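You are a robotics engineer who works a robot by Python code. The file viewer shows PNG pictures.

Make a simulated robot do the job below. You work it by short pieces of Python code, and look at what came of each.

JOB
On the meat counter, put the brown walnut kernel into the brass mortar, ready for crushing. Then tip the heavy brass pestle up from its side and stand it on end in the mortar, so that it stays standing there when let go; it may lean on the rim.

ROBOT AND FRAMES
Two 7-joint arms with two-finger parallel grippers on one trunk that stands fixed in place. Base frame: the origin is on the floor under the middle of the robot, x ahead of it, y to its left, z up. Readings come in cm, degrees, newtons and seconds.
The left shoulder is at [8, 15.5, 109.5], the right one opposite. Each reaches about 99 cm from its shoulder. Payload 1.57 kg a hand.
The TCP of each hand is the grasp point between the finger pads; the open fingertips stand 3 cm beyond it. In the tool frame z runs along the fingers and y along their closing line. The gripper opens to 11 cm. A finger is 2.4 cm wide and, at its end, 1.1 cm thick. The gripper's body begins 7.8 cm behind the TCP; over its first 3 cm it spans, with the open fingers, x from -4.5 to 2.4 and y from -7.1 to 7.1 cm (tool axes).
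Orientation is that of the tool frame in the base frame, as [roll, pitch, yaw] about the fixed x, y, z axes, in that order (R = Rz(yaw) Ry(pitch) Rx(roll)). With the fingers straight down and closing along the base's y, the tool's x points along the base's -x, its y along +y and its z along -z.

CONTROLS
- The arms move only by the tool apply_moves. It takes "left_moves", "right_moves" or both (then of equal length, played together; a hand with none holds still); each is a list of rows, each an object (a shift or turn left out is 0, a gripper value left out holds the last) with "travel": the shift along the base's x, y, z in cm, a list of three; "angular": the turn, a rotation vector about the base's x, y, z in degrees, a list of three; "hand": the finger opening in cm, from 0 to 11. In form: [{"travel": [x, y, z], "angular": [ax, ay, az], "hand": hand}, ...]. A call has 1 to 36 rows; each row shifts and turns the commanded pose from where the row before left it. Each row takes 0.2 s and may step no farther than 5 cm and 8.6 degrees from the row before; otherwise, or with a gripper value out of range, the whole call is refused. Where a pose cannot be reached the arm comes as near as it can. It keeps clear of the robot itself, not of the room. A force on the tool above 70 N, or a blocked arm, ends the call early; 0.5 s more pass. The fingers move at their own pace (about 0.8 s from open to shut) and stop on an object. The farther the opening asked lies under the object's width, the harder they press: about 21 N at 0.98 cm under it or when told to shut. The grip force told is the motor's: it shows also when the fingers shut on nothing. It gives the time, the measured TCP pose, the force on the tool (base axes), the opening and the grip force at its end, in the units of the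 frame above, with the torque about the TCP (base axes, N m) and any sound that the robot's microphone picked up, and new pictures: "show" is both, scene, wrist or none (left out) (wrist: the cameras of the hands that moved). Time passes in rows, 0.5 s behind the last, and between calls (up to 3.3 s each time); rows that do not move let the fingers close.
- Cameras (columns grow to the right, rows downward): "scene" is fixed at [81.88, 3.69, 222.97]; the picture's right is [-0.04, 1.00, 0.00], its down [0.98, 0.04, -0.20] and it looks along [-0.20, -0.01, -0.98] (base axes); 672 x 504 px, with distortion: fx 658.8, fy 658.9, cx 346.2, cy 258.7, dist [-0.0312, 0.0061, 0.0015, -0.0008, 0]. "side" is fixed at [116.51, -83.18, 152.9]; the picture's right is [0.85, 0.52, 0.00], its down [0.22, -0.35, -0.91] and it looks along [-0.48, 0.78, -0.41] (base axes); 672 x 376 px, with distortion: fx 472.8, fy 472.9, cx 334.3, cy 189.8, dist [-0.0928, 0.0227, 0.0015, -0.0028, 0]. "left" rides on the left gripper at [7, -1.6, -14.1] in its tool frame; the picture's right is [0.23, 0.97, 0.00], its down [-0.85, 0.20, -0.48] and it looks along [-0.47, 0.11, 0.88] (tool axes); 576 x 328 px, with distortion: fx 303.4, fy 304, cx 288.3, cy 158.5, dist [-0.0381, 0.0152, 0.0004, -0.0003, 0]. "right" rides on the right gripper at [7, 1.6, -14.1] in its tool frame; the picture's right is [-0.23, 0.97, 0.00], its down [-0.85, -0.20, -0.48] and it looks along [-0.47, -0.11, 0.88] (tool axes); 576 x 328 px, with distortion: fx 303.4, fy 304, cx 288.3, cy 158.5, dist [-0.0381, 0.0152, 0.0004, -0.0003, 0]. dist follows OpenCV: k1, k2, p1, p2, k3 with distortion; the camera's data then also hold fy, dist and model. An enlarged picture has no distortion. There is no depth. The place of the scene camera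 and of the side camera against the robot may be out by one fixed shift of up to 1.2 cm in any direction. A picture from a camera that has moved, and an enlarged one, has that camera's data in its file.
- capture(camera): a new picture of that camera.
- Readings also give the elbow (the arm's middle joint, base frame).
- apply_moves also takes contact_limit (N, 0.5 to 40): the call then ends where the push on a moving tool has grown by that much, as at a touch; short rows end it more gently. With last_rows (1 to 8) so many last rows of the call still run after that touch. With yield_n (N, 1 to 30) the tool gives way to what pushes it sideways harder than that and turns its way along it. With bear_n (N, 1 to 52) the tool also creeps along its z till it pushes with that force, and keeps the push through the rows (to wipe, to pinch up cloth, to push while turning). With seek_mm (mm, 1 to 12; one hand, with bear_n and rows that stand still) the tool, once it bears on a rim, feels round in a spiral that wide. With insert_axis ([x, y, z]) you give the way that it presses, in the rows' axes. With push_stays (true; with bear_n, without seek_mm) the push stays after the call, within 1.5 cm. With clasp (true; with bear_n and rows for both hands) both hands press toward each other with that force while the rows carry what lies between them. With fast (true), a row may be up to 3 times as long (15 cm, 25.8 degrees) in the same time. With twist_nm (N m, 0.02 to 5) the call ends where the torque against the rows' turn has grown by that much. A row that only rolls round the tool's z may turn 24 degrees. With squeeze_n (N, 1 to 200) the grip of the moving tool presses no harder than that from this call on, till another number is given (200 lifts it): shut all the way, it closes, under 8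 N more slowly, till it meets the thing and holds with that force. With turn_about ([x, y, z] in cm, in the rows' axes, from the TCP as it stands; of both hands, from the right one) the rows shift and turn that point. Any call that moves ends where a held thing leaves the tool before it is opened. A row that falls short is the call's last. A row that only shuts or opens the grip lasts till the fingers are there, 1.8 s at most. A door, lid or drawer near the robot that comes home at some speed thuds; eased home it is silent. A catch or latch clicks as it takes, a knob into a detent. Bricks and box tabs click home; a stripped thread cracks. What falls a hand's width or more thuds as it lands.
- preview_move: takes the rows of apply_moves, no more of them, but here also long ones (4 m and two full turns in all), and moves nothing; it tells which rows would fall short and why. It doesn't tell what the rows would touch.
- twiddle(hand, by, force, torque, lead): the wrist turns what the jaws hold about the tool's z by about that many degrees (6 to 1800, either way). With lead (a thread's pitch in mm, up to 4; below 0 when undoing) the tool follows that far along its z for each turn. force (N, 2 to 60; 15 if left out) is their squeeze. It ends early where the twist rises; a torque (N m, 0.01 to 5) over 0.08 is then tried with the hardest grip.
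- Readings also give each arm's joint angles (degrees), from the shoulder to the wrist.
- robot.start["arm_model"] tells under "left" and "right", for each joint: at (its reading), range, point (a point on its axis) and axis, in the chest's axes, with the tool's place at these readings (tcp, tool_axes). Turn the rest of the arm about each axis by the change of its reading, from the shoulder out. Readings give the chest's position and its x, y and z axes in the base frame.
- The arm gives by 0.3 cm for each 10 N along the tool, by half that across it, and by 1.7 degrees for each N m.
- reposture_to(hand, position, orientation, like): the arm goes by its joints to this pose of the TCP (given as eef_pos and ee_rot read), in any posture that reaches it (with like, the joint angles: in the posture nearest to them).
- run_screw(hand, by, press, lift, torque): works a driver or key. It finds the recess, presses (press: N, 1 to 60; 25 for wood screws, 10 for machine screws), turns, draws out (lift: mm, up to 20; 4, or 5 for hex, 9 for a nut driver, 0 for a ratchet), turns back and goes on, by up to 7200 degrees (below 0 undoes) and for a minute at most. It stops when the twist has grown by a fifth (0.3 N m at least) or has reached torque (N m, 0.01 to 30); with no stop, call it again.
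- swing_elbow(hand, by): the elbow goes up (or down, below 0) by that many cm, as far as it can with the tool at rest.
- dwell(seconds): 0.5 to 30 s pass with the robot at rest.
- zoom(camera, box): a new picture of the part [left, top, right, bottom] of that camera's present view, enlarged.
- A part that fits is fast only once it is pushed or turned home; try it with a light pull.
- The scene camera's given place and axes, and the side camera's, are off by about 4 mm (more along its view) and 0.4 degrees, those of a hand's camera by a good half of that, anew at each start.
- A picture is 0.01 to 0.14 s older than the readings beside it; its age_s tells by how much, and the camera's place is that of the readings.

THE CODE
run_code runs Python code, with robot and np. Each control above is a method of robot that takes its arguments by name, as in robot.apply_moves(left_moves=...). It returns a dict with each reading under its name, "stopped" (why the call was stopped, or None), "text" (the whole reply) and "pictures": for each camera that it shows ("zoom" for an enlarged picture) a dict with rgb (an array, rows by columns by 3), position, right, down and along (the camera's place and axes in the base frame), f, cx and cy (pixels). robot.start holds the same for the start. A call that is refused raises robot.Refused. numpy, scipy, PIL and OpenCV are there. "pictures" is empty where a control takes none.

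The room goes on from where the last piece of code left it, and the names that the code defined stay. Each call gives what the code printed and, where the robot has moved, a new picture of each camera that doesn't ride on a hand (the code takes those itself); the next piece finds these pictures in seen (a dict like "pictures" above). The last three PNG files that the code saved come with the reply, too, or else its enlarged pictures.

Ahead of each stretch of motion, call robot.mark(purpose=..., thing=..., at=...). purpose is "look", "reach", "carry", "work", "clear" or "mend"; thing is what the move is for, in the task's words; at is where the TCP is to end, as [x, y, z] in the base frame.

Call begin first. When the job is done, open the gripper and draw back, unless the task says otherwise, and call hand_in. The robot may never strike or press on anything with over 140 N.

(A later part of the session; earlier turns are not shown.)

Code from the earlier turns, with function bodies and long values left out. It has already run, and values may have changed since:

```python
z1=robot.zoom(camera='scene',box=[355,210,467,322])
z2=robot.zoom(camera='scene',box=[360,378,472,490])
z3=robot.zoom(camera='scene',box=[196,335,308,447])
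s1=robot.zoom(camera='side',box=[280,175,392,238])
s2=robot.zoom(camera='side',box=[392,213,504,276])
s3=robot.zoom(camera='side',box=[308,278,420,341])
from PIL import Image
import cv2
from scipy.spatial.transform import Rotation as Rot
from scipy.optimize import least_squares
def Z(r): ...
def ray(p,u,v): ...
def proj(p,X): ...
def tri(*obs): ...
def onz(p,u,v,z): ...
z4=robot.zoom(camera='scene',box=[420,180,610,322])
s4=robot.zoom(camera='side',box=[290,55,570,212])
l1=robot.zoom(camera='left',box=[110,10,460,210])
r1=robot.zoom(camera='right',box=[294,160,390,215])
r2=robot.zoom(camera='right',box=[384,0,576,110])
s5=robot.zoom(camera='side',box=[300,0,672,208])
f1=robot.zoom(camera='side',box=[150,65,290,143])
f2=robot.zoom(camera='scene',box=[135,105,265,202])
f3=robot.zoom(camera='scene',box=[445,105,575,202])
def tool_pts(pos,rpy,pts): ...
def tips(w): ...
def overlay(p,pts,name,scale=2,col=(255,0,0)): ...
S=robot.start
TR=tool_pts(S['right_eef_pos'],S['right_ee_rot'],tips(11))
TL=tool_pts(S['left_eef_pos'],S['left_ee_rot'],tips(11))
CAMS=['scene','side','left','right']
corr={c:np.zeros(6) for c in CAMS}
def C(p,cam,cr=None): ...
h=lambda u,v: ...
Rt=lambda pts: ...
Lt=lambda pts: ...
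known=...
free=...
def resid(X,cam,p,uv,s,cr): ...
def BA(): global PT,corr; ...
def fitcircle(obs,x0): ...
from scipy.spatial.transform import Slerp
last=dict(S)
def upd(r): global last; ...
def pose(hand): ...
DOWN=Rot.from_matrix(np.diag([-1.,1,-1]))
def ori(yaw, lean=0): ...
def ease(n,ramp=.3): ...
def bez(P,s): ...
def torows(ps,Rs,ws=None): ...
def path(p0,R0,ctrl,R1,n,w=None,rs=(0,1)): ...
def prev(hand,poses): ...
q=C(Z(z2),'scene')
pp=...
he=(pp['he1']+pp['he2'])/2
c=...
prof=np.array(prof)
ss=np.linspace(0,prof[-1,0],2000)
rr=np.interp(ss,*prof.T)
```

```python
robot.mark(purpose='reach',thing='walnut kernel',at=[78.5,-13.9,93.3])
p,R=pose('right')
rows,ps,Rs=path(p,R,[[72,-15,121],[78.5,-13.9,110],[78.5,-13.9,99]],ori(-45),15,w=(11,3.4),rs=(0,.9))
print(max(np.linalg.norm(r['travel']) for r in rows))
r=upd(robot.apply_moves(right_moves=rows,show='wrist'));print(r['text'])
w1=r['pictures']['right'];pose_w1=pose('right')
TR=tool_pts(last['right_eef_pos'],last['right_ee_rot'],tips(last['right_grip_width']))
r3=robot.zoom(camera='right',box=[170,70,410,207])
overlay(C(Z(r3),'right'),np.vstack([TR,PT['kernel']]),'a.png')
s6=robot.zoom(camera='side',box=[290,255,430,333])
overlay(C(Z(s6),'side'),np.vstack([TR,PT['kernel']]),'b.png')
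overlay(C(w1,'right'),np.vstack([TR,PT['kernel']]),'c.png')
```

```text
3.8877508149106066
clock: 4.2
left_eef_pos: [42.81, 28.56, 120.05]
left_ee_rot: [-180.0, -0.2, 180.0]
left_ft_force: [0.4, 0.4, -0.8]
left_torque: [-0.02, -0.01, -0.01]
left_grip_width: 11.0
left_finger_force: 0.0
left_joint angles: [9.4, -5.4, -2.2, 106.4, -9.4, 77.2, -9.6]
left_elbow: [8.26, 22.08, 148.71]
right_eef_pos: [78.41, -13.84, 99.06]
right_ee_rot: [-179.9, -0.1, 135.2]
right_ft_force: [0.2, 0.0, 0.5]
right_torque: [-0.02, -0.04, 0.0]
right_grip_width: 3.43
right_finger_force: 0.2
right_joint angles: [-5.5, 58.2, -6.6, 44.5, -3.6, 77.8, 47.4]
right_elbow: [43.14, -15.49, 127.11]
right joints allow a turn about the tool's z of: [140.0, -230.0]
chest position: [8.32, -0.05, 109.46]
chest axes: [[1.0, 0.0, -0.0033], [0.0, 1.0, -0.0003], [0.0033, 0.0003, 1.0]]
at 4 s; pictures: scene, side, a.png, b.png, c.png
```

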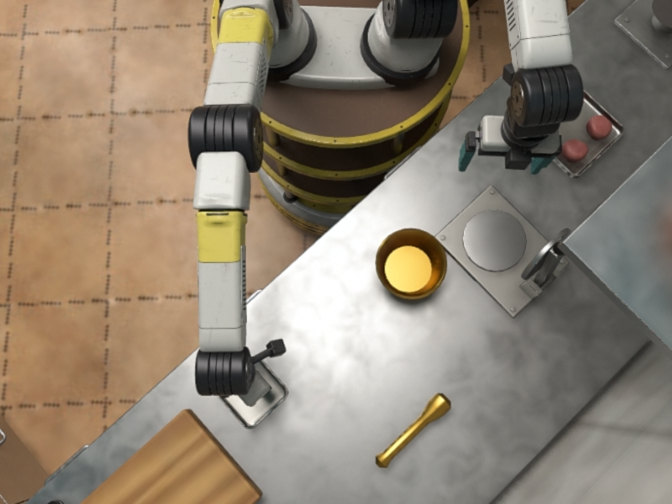

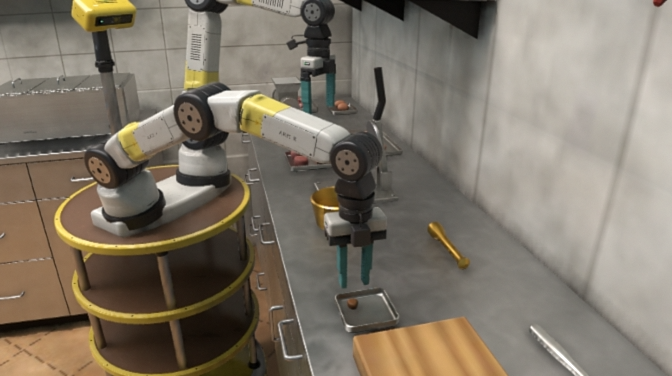

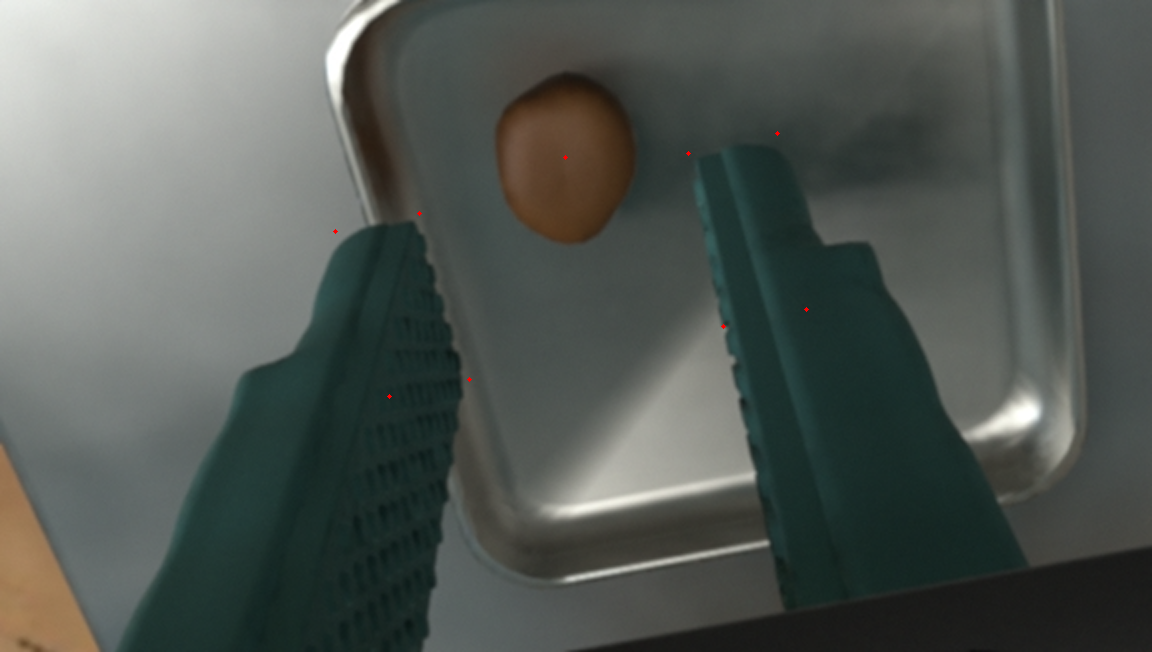

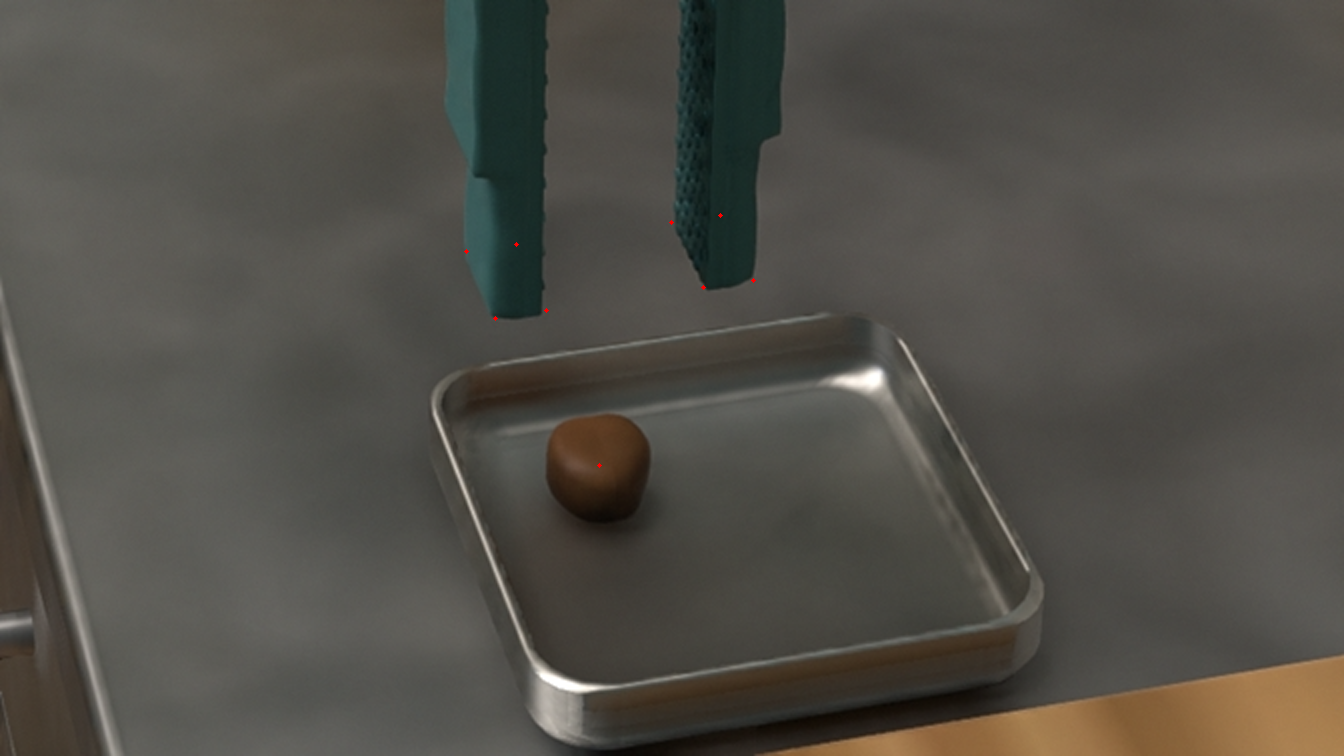

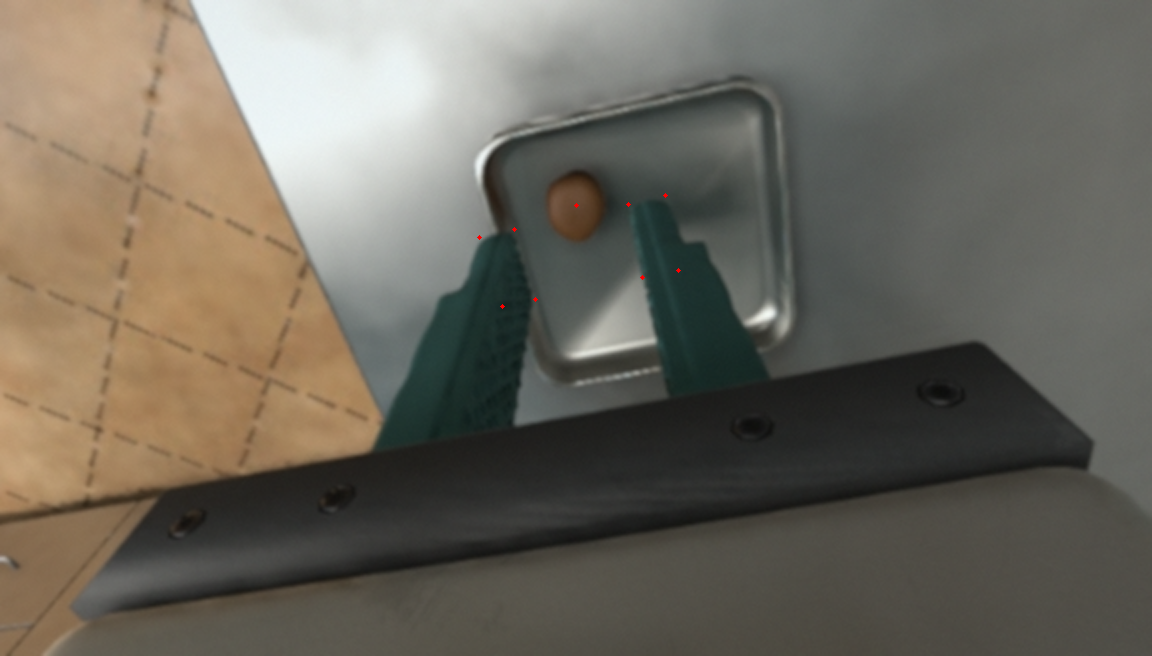

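```python
q=C(Z(r3),'right');ey=np.array([1,1,0])/2**.5;ex=np.array([-1,1,0])/2**.5
p,R=pose('right')
for n,uv,z in [('wall in',(372,205),91.5),('wall out',(360,205),91.5),('kernel L',(497,165),91),('kernel R',(633,125),91),('k top',(560,73),91),('k bot',(575,243),91)]:
    X=onz(q,*h(*uv),z);print(n,round((X-p)@ey,2),round((X-p)@ex,2))
known+= [(TR[0],'side',Z(s6),h(545,314),.08),(TR[4],'side',Z(s6),h(704,290),.08),(TR[5],'side',Z(s6),h(673,226),.08),(TR[1],'right',Z(r3),h(417,217),.06),(TR[5],'right',Z(r3),h(692,155),.06)]
free['kernel'].append(('right',Z(r3),h(566,157),.06))
BA()
```

```text
wall in -3.29 -0.03
wall out -3.48 0.01
kernel L -1.27 0.01
kernel R 0.99 0.17
k top 0.05 1.23
k bot -0.34 -1.56
cost 15.313959701029159 {'scene': array([ 0.43, -0.22,  0.69, -0.06,  0.24,  0.33]), 'side': array([-0.21,  0.33,  0.71,  0.09,  0.01,  0.  ]), 'left': array([ 0.04,  0.07,  0.2 , -0.04, -0.01,  0.08]), 'right': array([-0.06,  0.04,  0.05, -0.14, -0.02,  0.03])}
A [49.22 23.09 91.32] [0.09 0.1  0.23]
B [39.05 33.28 91.69] [0.11 0.12 0.18]
C [63.47 37.31 91.49] [0.09 0.11 0.17]
kernel [ 78.34 -14.01  91.02] [0.05 0.06 0.1 ]
rim [56.07 16.12 97.43] [0.12 0.12 0.21]
knobend [94.4  10.94 91.45] [0.09 0.11 0.14]
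knob [93.67 11.64 91.6 ] [0.09 0.11 0.15]
head [81.83 23.51 91.78] [0.1  0.13 0.38]
t1 [ 74.2  -13.92  91.38] [0.1  0.11 0.17]
t2 [81.49 -6.9  91.53] [0.12 0.15 0.21]
t3 [ 88.52 -13.9   91.34] [0.12 0.14 0.21]
t4 [ 81.42 -21.13  91.61] [0.12 0.14 0.21]
shelf [ 63.59  28.28 147.95] [0.2  0.24 0.28]
at 4 s; pictures: none, as the robot has not moved
```

```python
def brief(r,hand):
    print('t',r['clock'],'stop',r['stopped'],{k[len(hand)+1:]:v for k,v in r.items() if k.startswith(hand+'_')})
    for l in r['text'].split('\n'):
        if not l.startswith(('left_','right_','chest','clock')): print('  >',l)
p,R=pose('right')
rows,_,_=path(p,R,[p-0.06*ey-0.15*ex+[0,0,93.35-p[2]]],R,6)
rows+=[{'travel':[0,0,0]},{'hand':0}]
r=upd(robot.apply_moves(right_moves=rows,squeeze_n=8,show='wrist'));brief(r,'right')
Image.fromarray(r['pictures']['right']['rgb']).resize((1152,656)).save('a.png')
s=robot.zoom(camera='side',box=[290,255,430,333]);Image.fromarray(Z(s)['rgb']).save('b.png')
```

```text
t 7.0 stop None {'eef_pos': [78.35, -14.01, 93.43], 'ee_rot': [-179.9, 0.0, 135.2], 'ft_force': [-0.6, 0.7, 0.0], 'mean force': [-0.01, -0.03, -0.13], 'torque': [0.03, 0.0, -0.01], 'grip_width': 2.18, 'finger_force': 8.1, 'joint angles': [-4.9, 60.4, -6.7, 49.1, -3.6, 70.8, 47.4], 'elbow': [43.67, -15.53, 125.48]}
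  > right joints allow a turn about the tool's z of: [140.0, -240.0]
at 7 s; pictures: scene, side, a.png, b.png
```

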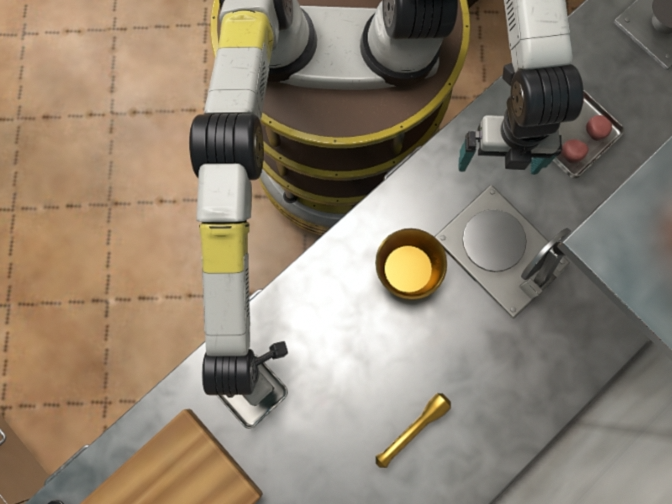

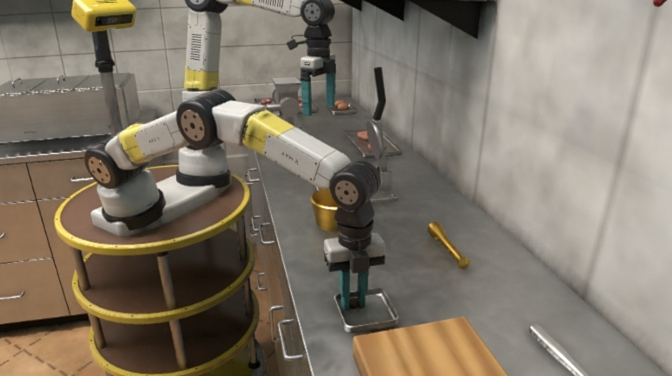

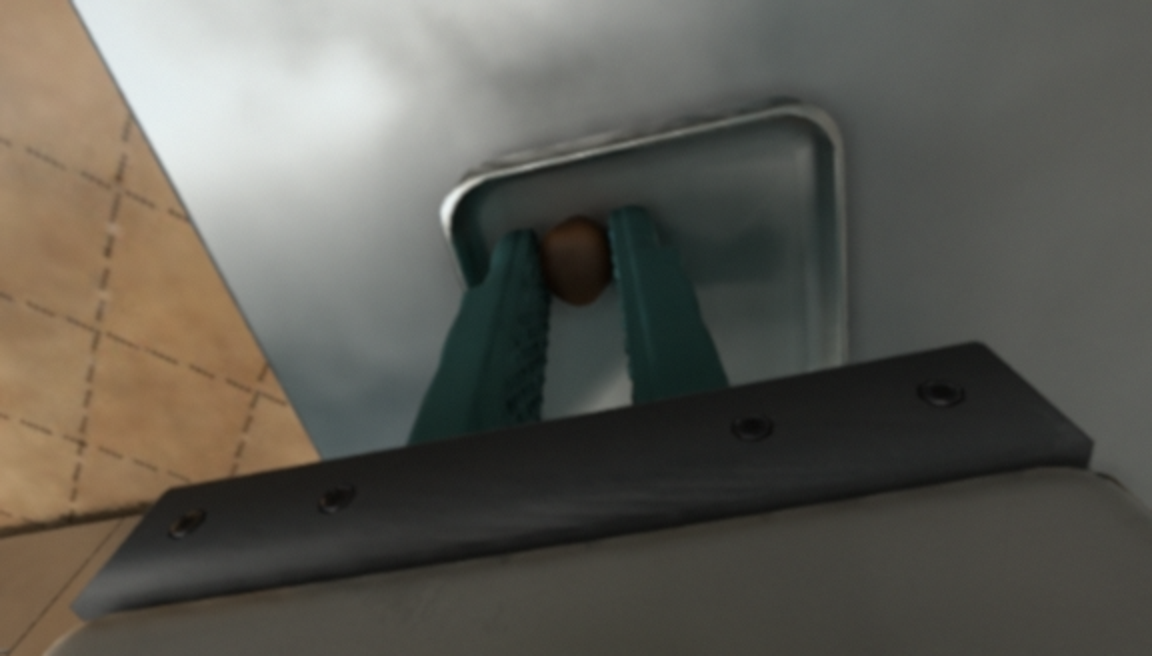

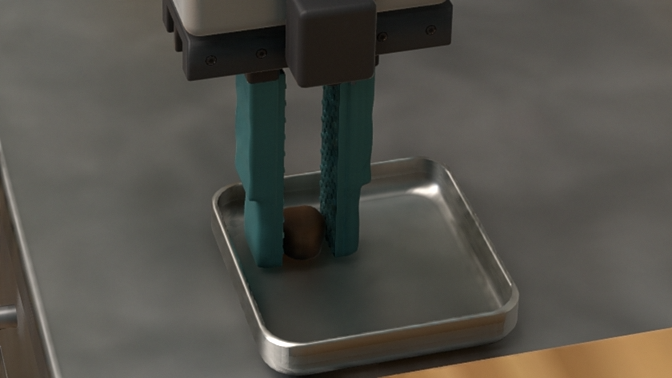

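```python
MC=np.array([56.1,16.04,91.56])
kt=MC-2.35*ex
robot.mark(purpose='carry',thing='walnut kernel',at=[kt[0],kt[1],94.9])
p,R=pose('right')
rows,ps,_=path(p,R,[p+[0,0,11],p+[-2,3,14],[kt[0]+1,kt[1]-2,109],[kt[0],kt[1],108],[kt[0],kt[1],101]],ori(-45),17)
print(ps)
r=upd(robot.apply_moves(right_moves=rows,show='wrist'));brief(r,'right')
w2=r['pictures']['right']
t=np.linspace(0,2*np.pi,36,endpoint=False)
def circ(c,R): return np.stack([c[0]+R*np.cos(t),c[1]+R*np.sin(t),c[2]+0*t],1)
r4=robot.zoom(camera='right',box=[100,0,480,217])
overlay(C(Z(r4),'right'),np.vstack([circ(MC,4.69),circ([56.12,16.05,97.55],6.97)]),'a.png')
s=robot.zoom(camera='side',box=[270,160,410,238])
TR=tool_pts(last['right_eef_pos'],last['right_ee_rot'],tips(last['right_grip_width']))
overlay(C(Z(s),'side'),np.vstack([TR,circ([56.12,16.05,97.55],6.97)]),'b.png')
```

```text
[[ 78.35 -14.01  93.43]
 [ 78.35 -14.01  93.96]
 [ 78.31 -13.95  95.5 ]
 [ 78.09 -13.64  97.88]
 [ 77.34 -12.6  100.63]
 [ 75.89 -10.6  102.94]
 [ 74.07  -8.12 104.52]
 [ 72.12  -5.47 105.58]
 [ 70.12  -2.75 106.33]
 [ 68.1    0.01 106.83]
 [ 66.06   2.79 107.14]
 [ 64.02   5.59 107.25]
 [ 61.99   8.39 107.09]
 [ 60.03  11.1  106.51]
 [ 58.48  13.3  105.15]
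 [ 57.85  14.24 103.06]
 [ 57.76  14.37 101.53]
 [ 57.76  14.38 101.  ]]
t 11.3 stop None {'eef_pos': [57.72, 14.52, 100.94], 'ee_rot': [179.8, -0.3, 134.8], 'ft_force': [0.4, 0.0, -0.1], 'torque': [0.03, 0.0, -0.04], 'grip_width': 2.18, 'finger_force': 7.3, 'joint angles': [-36.8, 39.9, -6.1, 85.2, -4.3, 59.7, 79.5], 'elbow': [30.53, -3.61, 139.41]}
  > right joints allow a turn about the tool's z of: [130.0, -290.0]
at 11 s; pictures: scene, side, a.png, b.png
```

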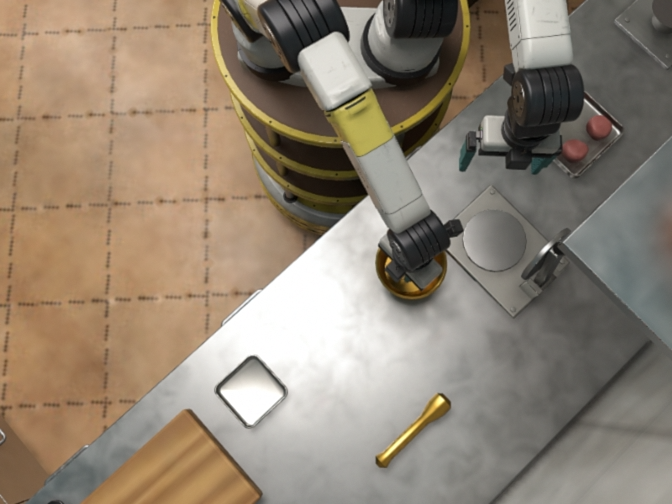

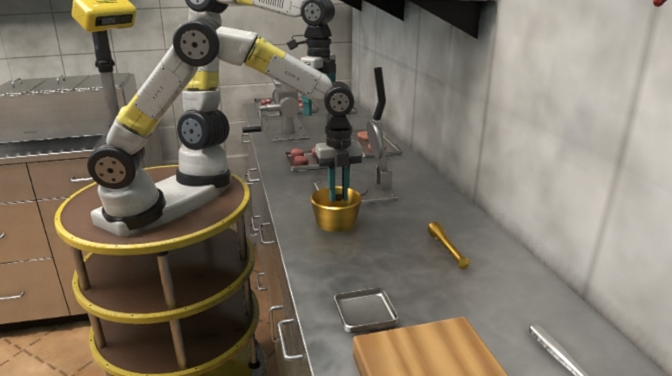

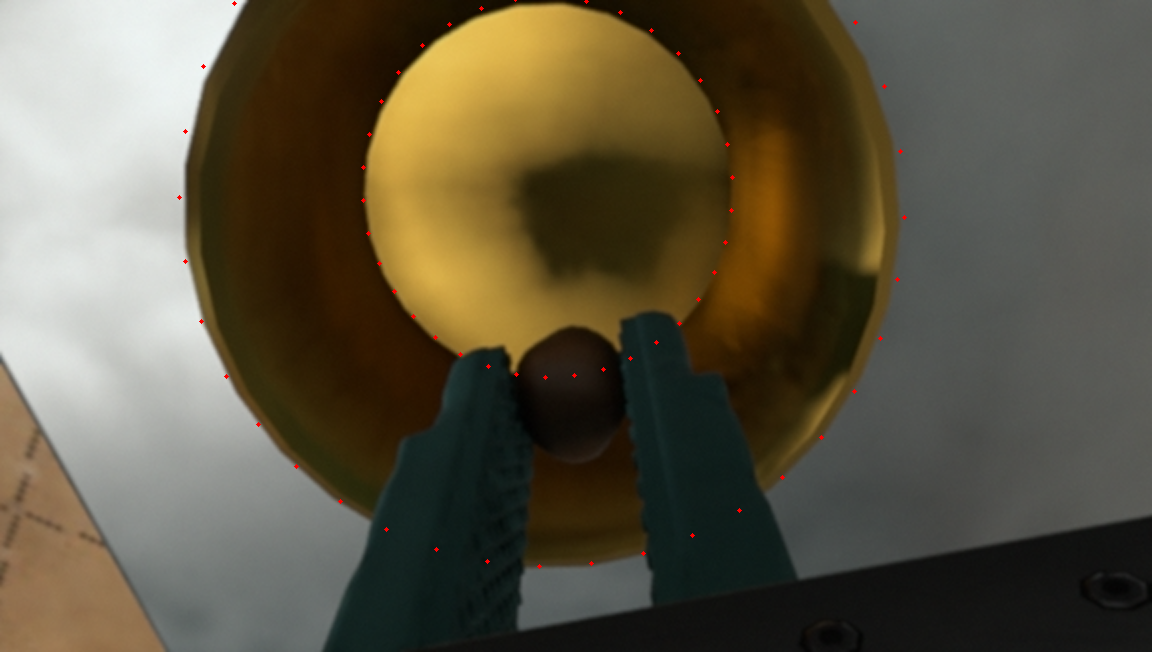

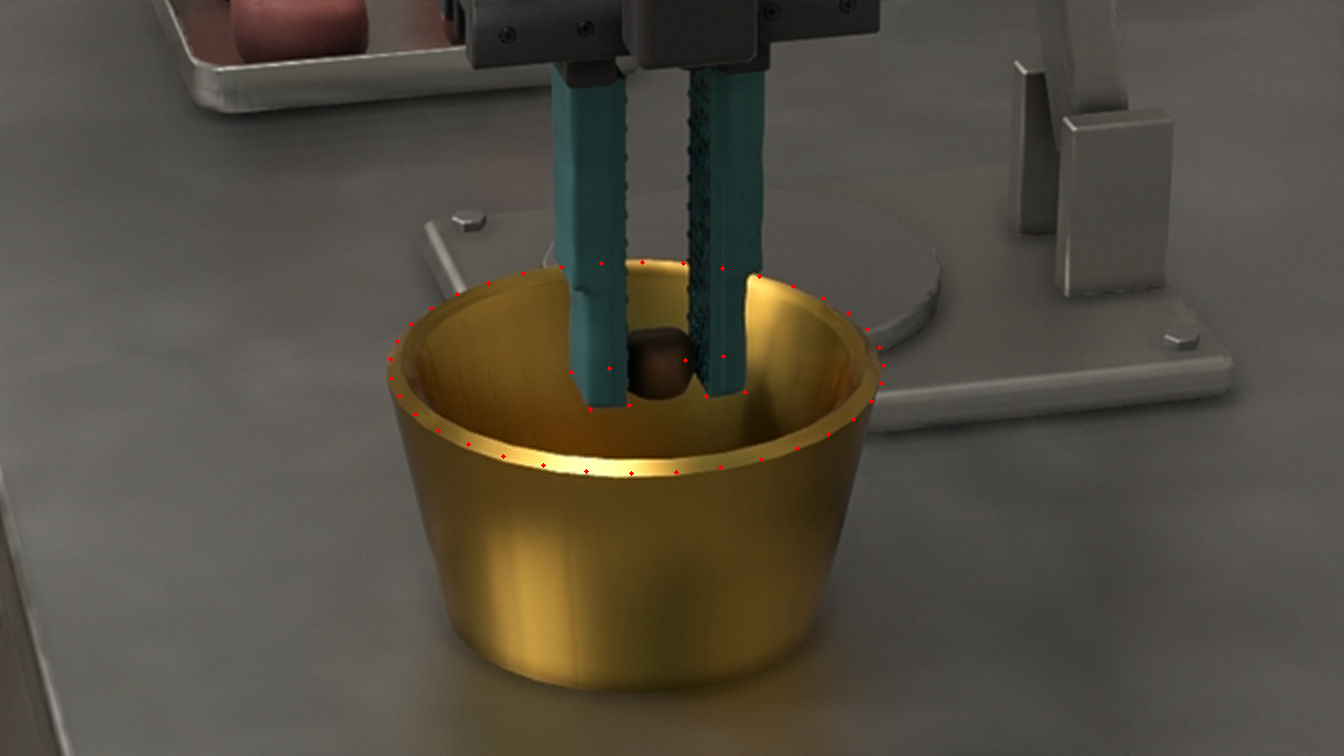

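```python
p,R=pose('right')
dz=[.5]*10+[.35,.25,.2,.15,.15,.12,.12,.12]
print(p[2]-sum(dz))
rows=[{'travel':[0,0,-d]} for d in dz]
r=upd(robot.apply_moves(right_moves=rows,contact_limit=2.5,show='wrist'));brief(r,'right')
r5=robot.zoom(camera='right',box=[100,0,480,217])
overlay(C(Z(r5),'right'),np.vstack([circ(MC,4.69),circ([56.12,16.05,97.55],6.97)]),'a.png')
```

```text
94.48
t 15.2 stop None {'eef_pos': [57.84, 14.29, 94.58], 'ee_rot': [179.8, -0.3, 134.8], 'ft_force': [0.7, -0.3, 0.4], 'torque': [0.0, 0.02, 0.01], 'grip_width': 2.18, 'finger_force': 7.6, 'joint angles': [-36.0, 44.3, -6.3, 88.6, -4.2, 51.8, 79.2], 'elbow': [32.7, -2.44, 137.39]}
  > right joints allow a turn about the tool's z of: [130.0, -290.0]
at 15 s; pictures: scene, side, a.png
```

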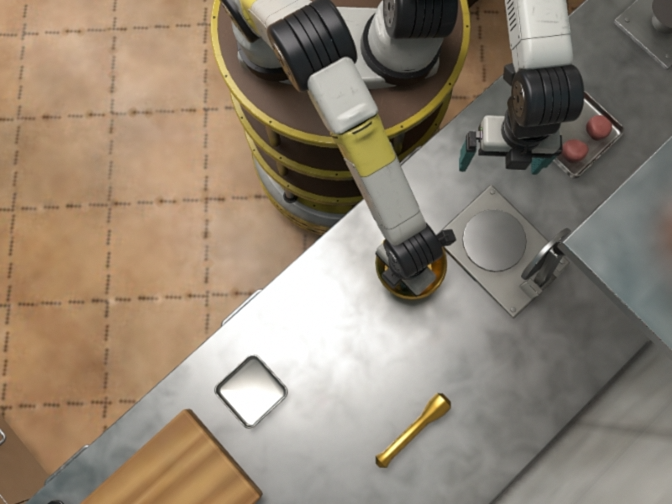

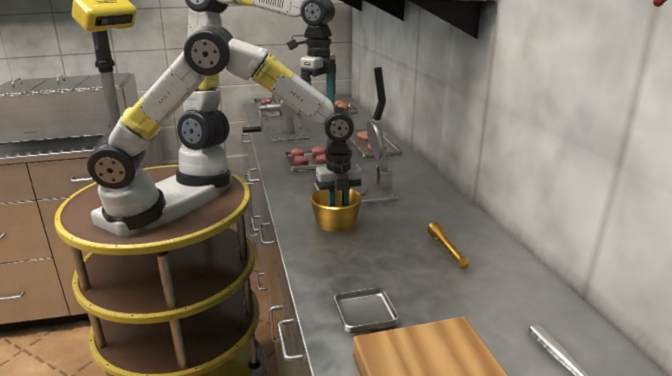

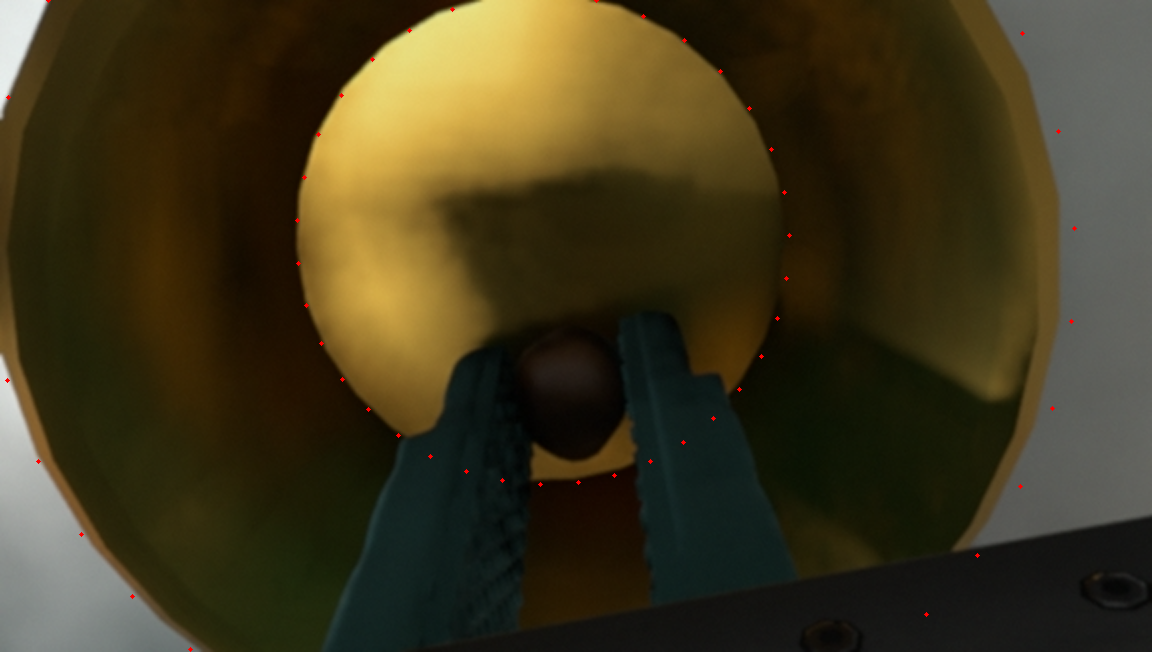

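```python
print('floor',fitcircle([('scene',Z(z1),[(322,163),(218,266),(428,266),(323,370)]),('right',Z(r2),[(458,110),(330,228),(420,51),(420,191)]),('right',Z(r4),[h(364,190),h(733,180),h(548,3)]),('right',Z(r5),[h(297,240),h(785,235),h(570,480),h(385,45),h(690,45)])],[56.5,16,91,4.8]))
rows=[{'travel':[0,0,-.1]} for d in range(8)]
r=upd(robot.apply_moves(right_moves=rows,contact_limit=2.0));brief(r,'right')
r6=robot.zoom(camera='right',box=[100,0,480,217])
overlay(C(Z(r6),'right'),np.vstack([circ(MC,4.69),circ([56.12,16.05,97.55],6.97)]),'a.png')
```

```text
floor (array([56.1 , 16.02, 91.56,  4.68]), array([-0.13,  0.03, -0.1 ,  0.04,  0.06, -0.06,  0.03, -0.04,  0.04, -0.04,  0.14,  0.  ,  0.05,  0.06, -0.07, -0.02]))
t 16.5 stop stopped in row 4 (right hand): the force on the tool changed by as much as was asked; the commanded pose now lies on the row's line, as far along as the tool got {'eef_pos': [57.8, 14.27, 94.43], 'ee_rot': [179.8, -0.3, 134.8], 'ft_force': [-0.3, -0.3, -0.3], 'torque': [0.01, -0.01, -0.01], 'grip_width': 2.18, 'finger_force': 7.5, 'joint angles': [-35.9, 44.3, -6.3, 88.7, -4.2, 51.6, 79.2], 'elbow': [32.73, -2.57, 137.28]}
  > right joints allow a turn about the tool's z of: [130.0, -290.0]
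  > stopped in row 4 (right hand): the force on the tool changed by as much as was asked; the commanded pose now lies on the row's line, as far along as the tool got
at 16 s; pictures: scene, side, a.png
```

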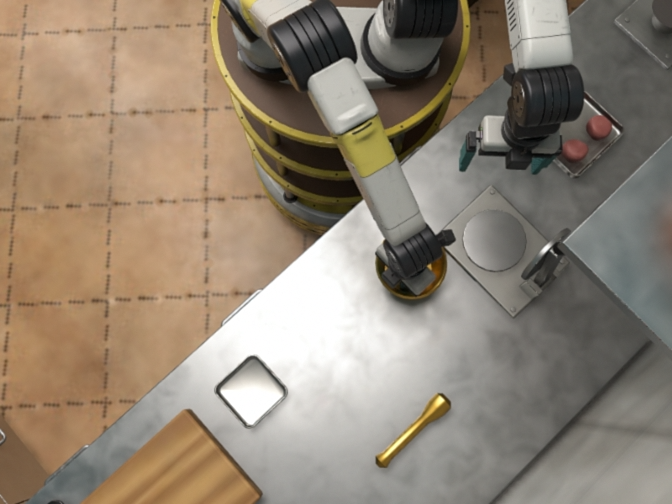

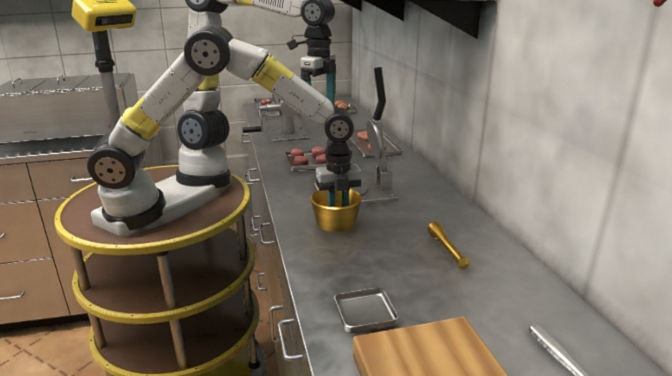

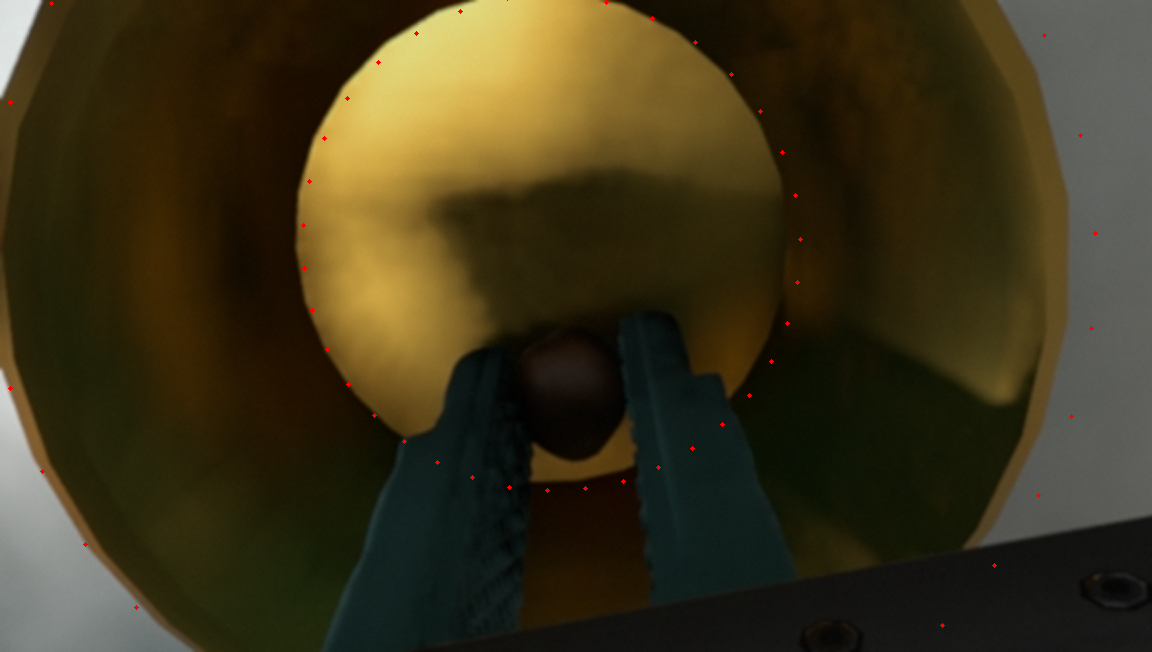

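```python
robot.mark(purpose='clear',thing='walnut kernel',at=[54,-17,114])
p,R=pose('right')
rows,ps,_=path(p,R,[p+[0,0,12],p+[0,0,17],[56,0,114],[54,-17,114]],ori(-45),15)
rows=[{'hand':3.1}]+rows
r=upd(robot.apply_moves(right_moves=rows));brief(r,'right')
z5=robot.zoom(camera='scene',box=[355,210,467,322])
overlay(C(Z(z5),'scene'),np.vstack([circ(MC,4.69),circ([56.12,16.05,97.55],6.97)]),'a.png')
```

```text
t 21.0 stop None {'eef_pos': [54.08, -16.85, 113.96], 'ee_rot': [-179.9, 0.3, 134.9], 'ft_force': [0.3, -0.4, 0.3], 'torque': [-0.02, 0.01, 0.0], 'grip_width': 3.12, 'finger_force': 0.1, 'joint angles': [-16.6, 12.3, -14.6, 99.0, -6.7, 69.4, 49.7], 'elbow': [19.95, -18.95, 147.08]}
  > right joints allow a turn about the tool's z of: [130.0, -230.0]
at 21 s; pictures: scene, side, a.png
```

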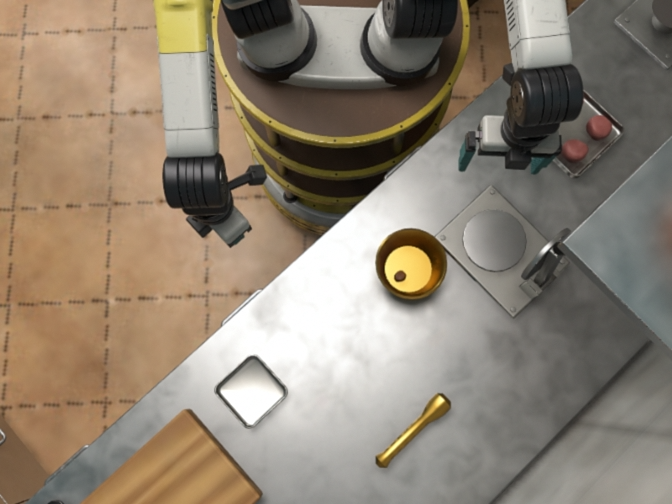

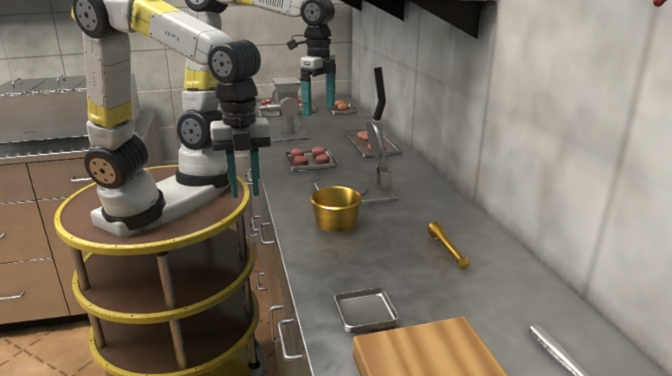

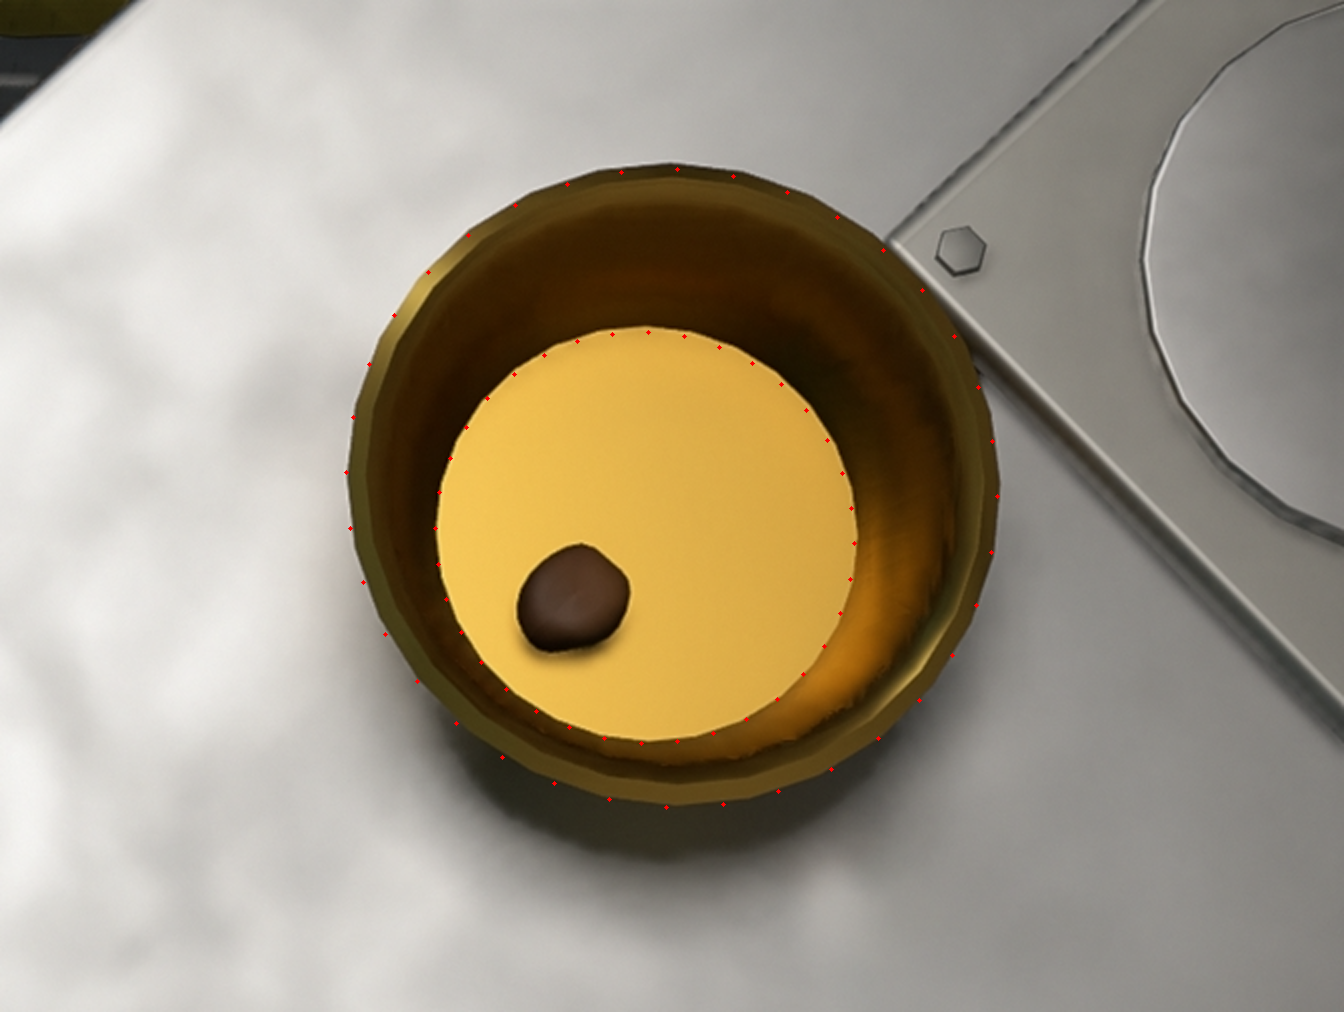

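```python
KERN=onz(C(Z(z5),'scene'),*h(573,598),92.2);print('kernel',KERN)
RG=ori(-45,43);KN=np.array([93.67,11.64,91.55]);gl=np.array([.22,0,1.95])
TG=KN-RG.apply(gl);print('TG',TG)
pre=TG+2.0*ex+[0,0,4.5]
p,R=pose('left')
rows,ps,Rs=path(p,R,[[60,18,116],pre+4.5*ex+[-3,-2,10],pre+2*ex+[0,0,4.5],pre],RG,18,w=(11,5.2),rs=(0,.9))
for a,b in zip(ps,Rs): print(a,a+b.apply([0,0,-24.3]),a+b.apply([7,-1.6,-14.1]),round(np.linalg.norm(a+b.apply([0,0,-24.3])-[8.07,15.5,109.4]),1))
print(robot.preview_move(left_moves=rows)['text'])
print('press plate',tri((C(Z(z4),'scene'),445,262),(C(Z(s4),'side'),196,207)),onz(C(Z(z4),'scene'),362,345,107))
```

```text
kernel [57.7  14.42 92.2 ]
TG [92.84 12.47 93.13]
[ 42.82  28.51 119.95] [ 42.9   28.51 144.25] [ 35.87  26.91 134.07] 51.0
[ 43.31  28.21 119.84] [ 43.2   28.29 144.14] [ 36.23  26.72 133.91] 51.0
[ 44.76  27.38 119.49] [ 44.08  27.71 143.78] [ 37.32  26.2  133.4 ] 51.3
[ 47.09  26.15 118.91] [ 45.52  26.9  143.15] [ 39.09  25.49 132.55] 51.7
[ 50.12  24.72 118.12] [ 47.44  26.06 142.23] [ 41.46  24.75 131.36] 52.3
[ 53.61  23.26 117.15] [ 49.72  25.33 141.04] [ 44.27  24.09 129.89] 53.2
[ 57.27  21.91 116.07] [ 52.19  24.8  139.65] [ 47.3   23.6  128.24] 54.3
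[ 60.96  20.71 114.91] [ 54.76  24.47 138.1 ] [ 50.45  23.27 126.46] 55.5
[ 64.66  19.62 113.68] [ 57.41  24.32 136.4 ] [ 53.69  23.09 124.55] 56.9
[ 68.36  18.66 112.37] [ 60.16  24.33 134.53] [ 57.04  23.02 122.52] 58.5
[ 72.06  17.79 110.96] [ 62.99  24.48 132.49] [ 60.47  23.06 120.36] 60.2
[ 75.73  17.03 109.44] [ 65.89  24.77 130.27] [ 63.97  23.19 118.05] 62.2
[ 79.36  16.35 107.78] [ 68.86  25.17 127.85] [ 67.52  23.4  115.57] 64.3
[ 82.9   15.76 105.93] [ 71.85  25.67 125.17] [ 71.1   23.68 112.88] 66.5
[ 86.19  15.25 103.88] [ 74.7   26.22 122.27] [ 74.5   23.98 110.  ] 68.7
[ 88.82  14.81 101.71] [ 77.1   26.53 119.48] [ 77.27  24.1  107.25] 70.6
[90.5  14.4  99.65] [ 78.78  26.12 117.42] [ 78.95  23.69 105.19] 72.0
[91.24 14.04 98.16] [ 79.53  25.76 115.93] [ 79.69  23.33 103.7 ] 72.5
[91.43 13.88 97.63] [ 79.71  25.6  115.4 ] [ 79.88  23.17 103.16] 72.6
every row is in reach
press plate (array([ 55.28,  39.37, 107.33]), array([0.07, 0.07])) [ 59.75  35.18 107.  ]
at 21 s; pictures: scene, side
```

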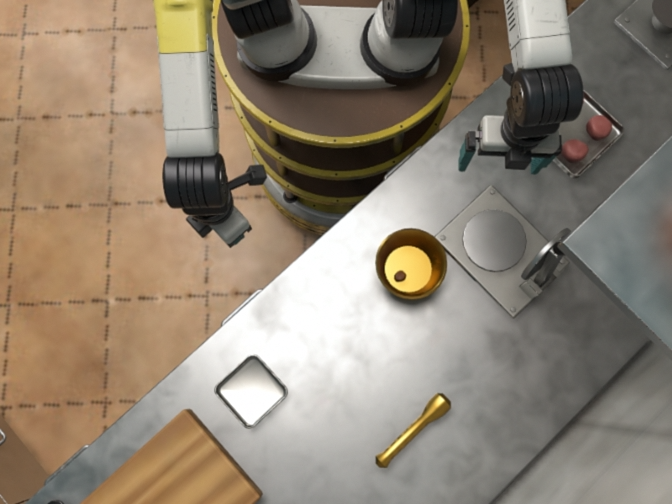

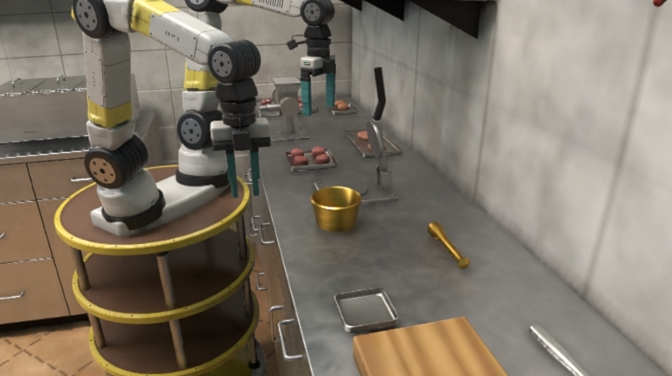

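```python
robot.mark(purpose='reach',thing='brass pestle',at=[float(x) for x in TG])
r=upd(robot.apply_moves(left_moves=rows,show='wrist'));brief(r,'left')
cmdL=(pre.copy(),RG)
def pestle_pts(kn,ax,n=24):
    # kn: centre of knob ring, ax: unit vector head->knob
    u=np.cross(ax,[.3,.5,.1]);u/=np.linalg.norm(u);v=np.cross(ax,u);tt=np.linspace(0,2*np.pi,n,endpoint=False)
    return np.vstack([kn+(s-17.57)*ax+rad*(np.cos(tt)[:,None]*u+np.sin(tt)[:,None]*v) for s,rad in prof])
ax0=-ex+[0,0,-0.38/16.8];ax0/=np.linalg.norm(ax0)
TL=tool_pts(last['left_eef_pos'],last['left_ee_rot'],tips(last['left_grip_width']))
l2=robot.zoom(camera='left',box=[150,20,430,180])
overlay(C(Z(l2),'left'),np.vstack([TL,pestle_pts(KN,ax0)]),'a.png')
s7=robot.zoom(camera='side',box=[400,213,512,276])
overlay(C(Z(s7),'side'),np.vstack([TL,pestle_pts(KN,ax0)]),'b.png')
z6=robot.zoom(camera='scene',box=[340,410,452,494])
overlay(C(Z(z6),'scene'),np.vstack([TL,pestle_pts(KN,ax0)]),'c.png')
```

```text
t 25.8 stop None {'eef_pos': [91.11, 13.81, 97.65], 'ee_rot': [-179.7, 43.4, 135.1], 'ft_force': [1.2, -0.6, 0.1], 'torque': [-0.01, 0.01, -0.01], 'grip_width': 5.23, 'finger_force': 0.1, 'joint angles': [13.5, 65.3, 19.2, 41.5, 11.8, 48.0, -62.9], 'elbow': [44.34, 24.88, 121.4]}
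  > left joints allow a turn about the tool's z of: [120.0, -250.0]
at 26 s; pictures: scene, side, a.png, b.png, c.png
```

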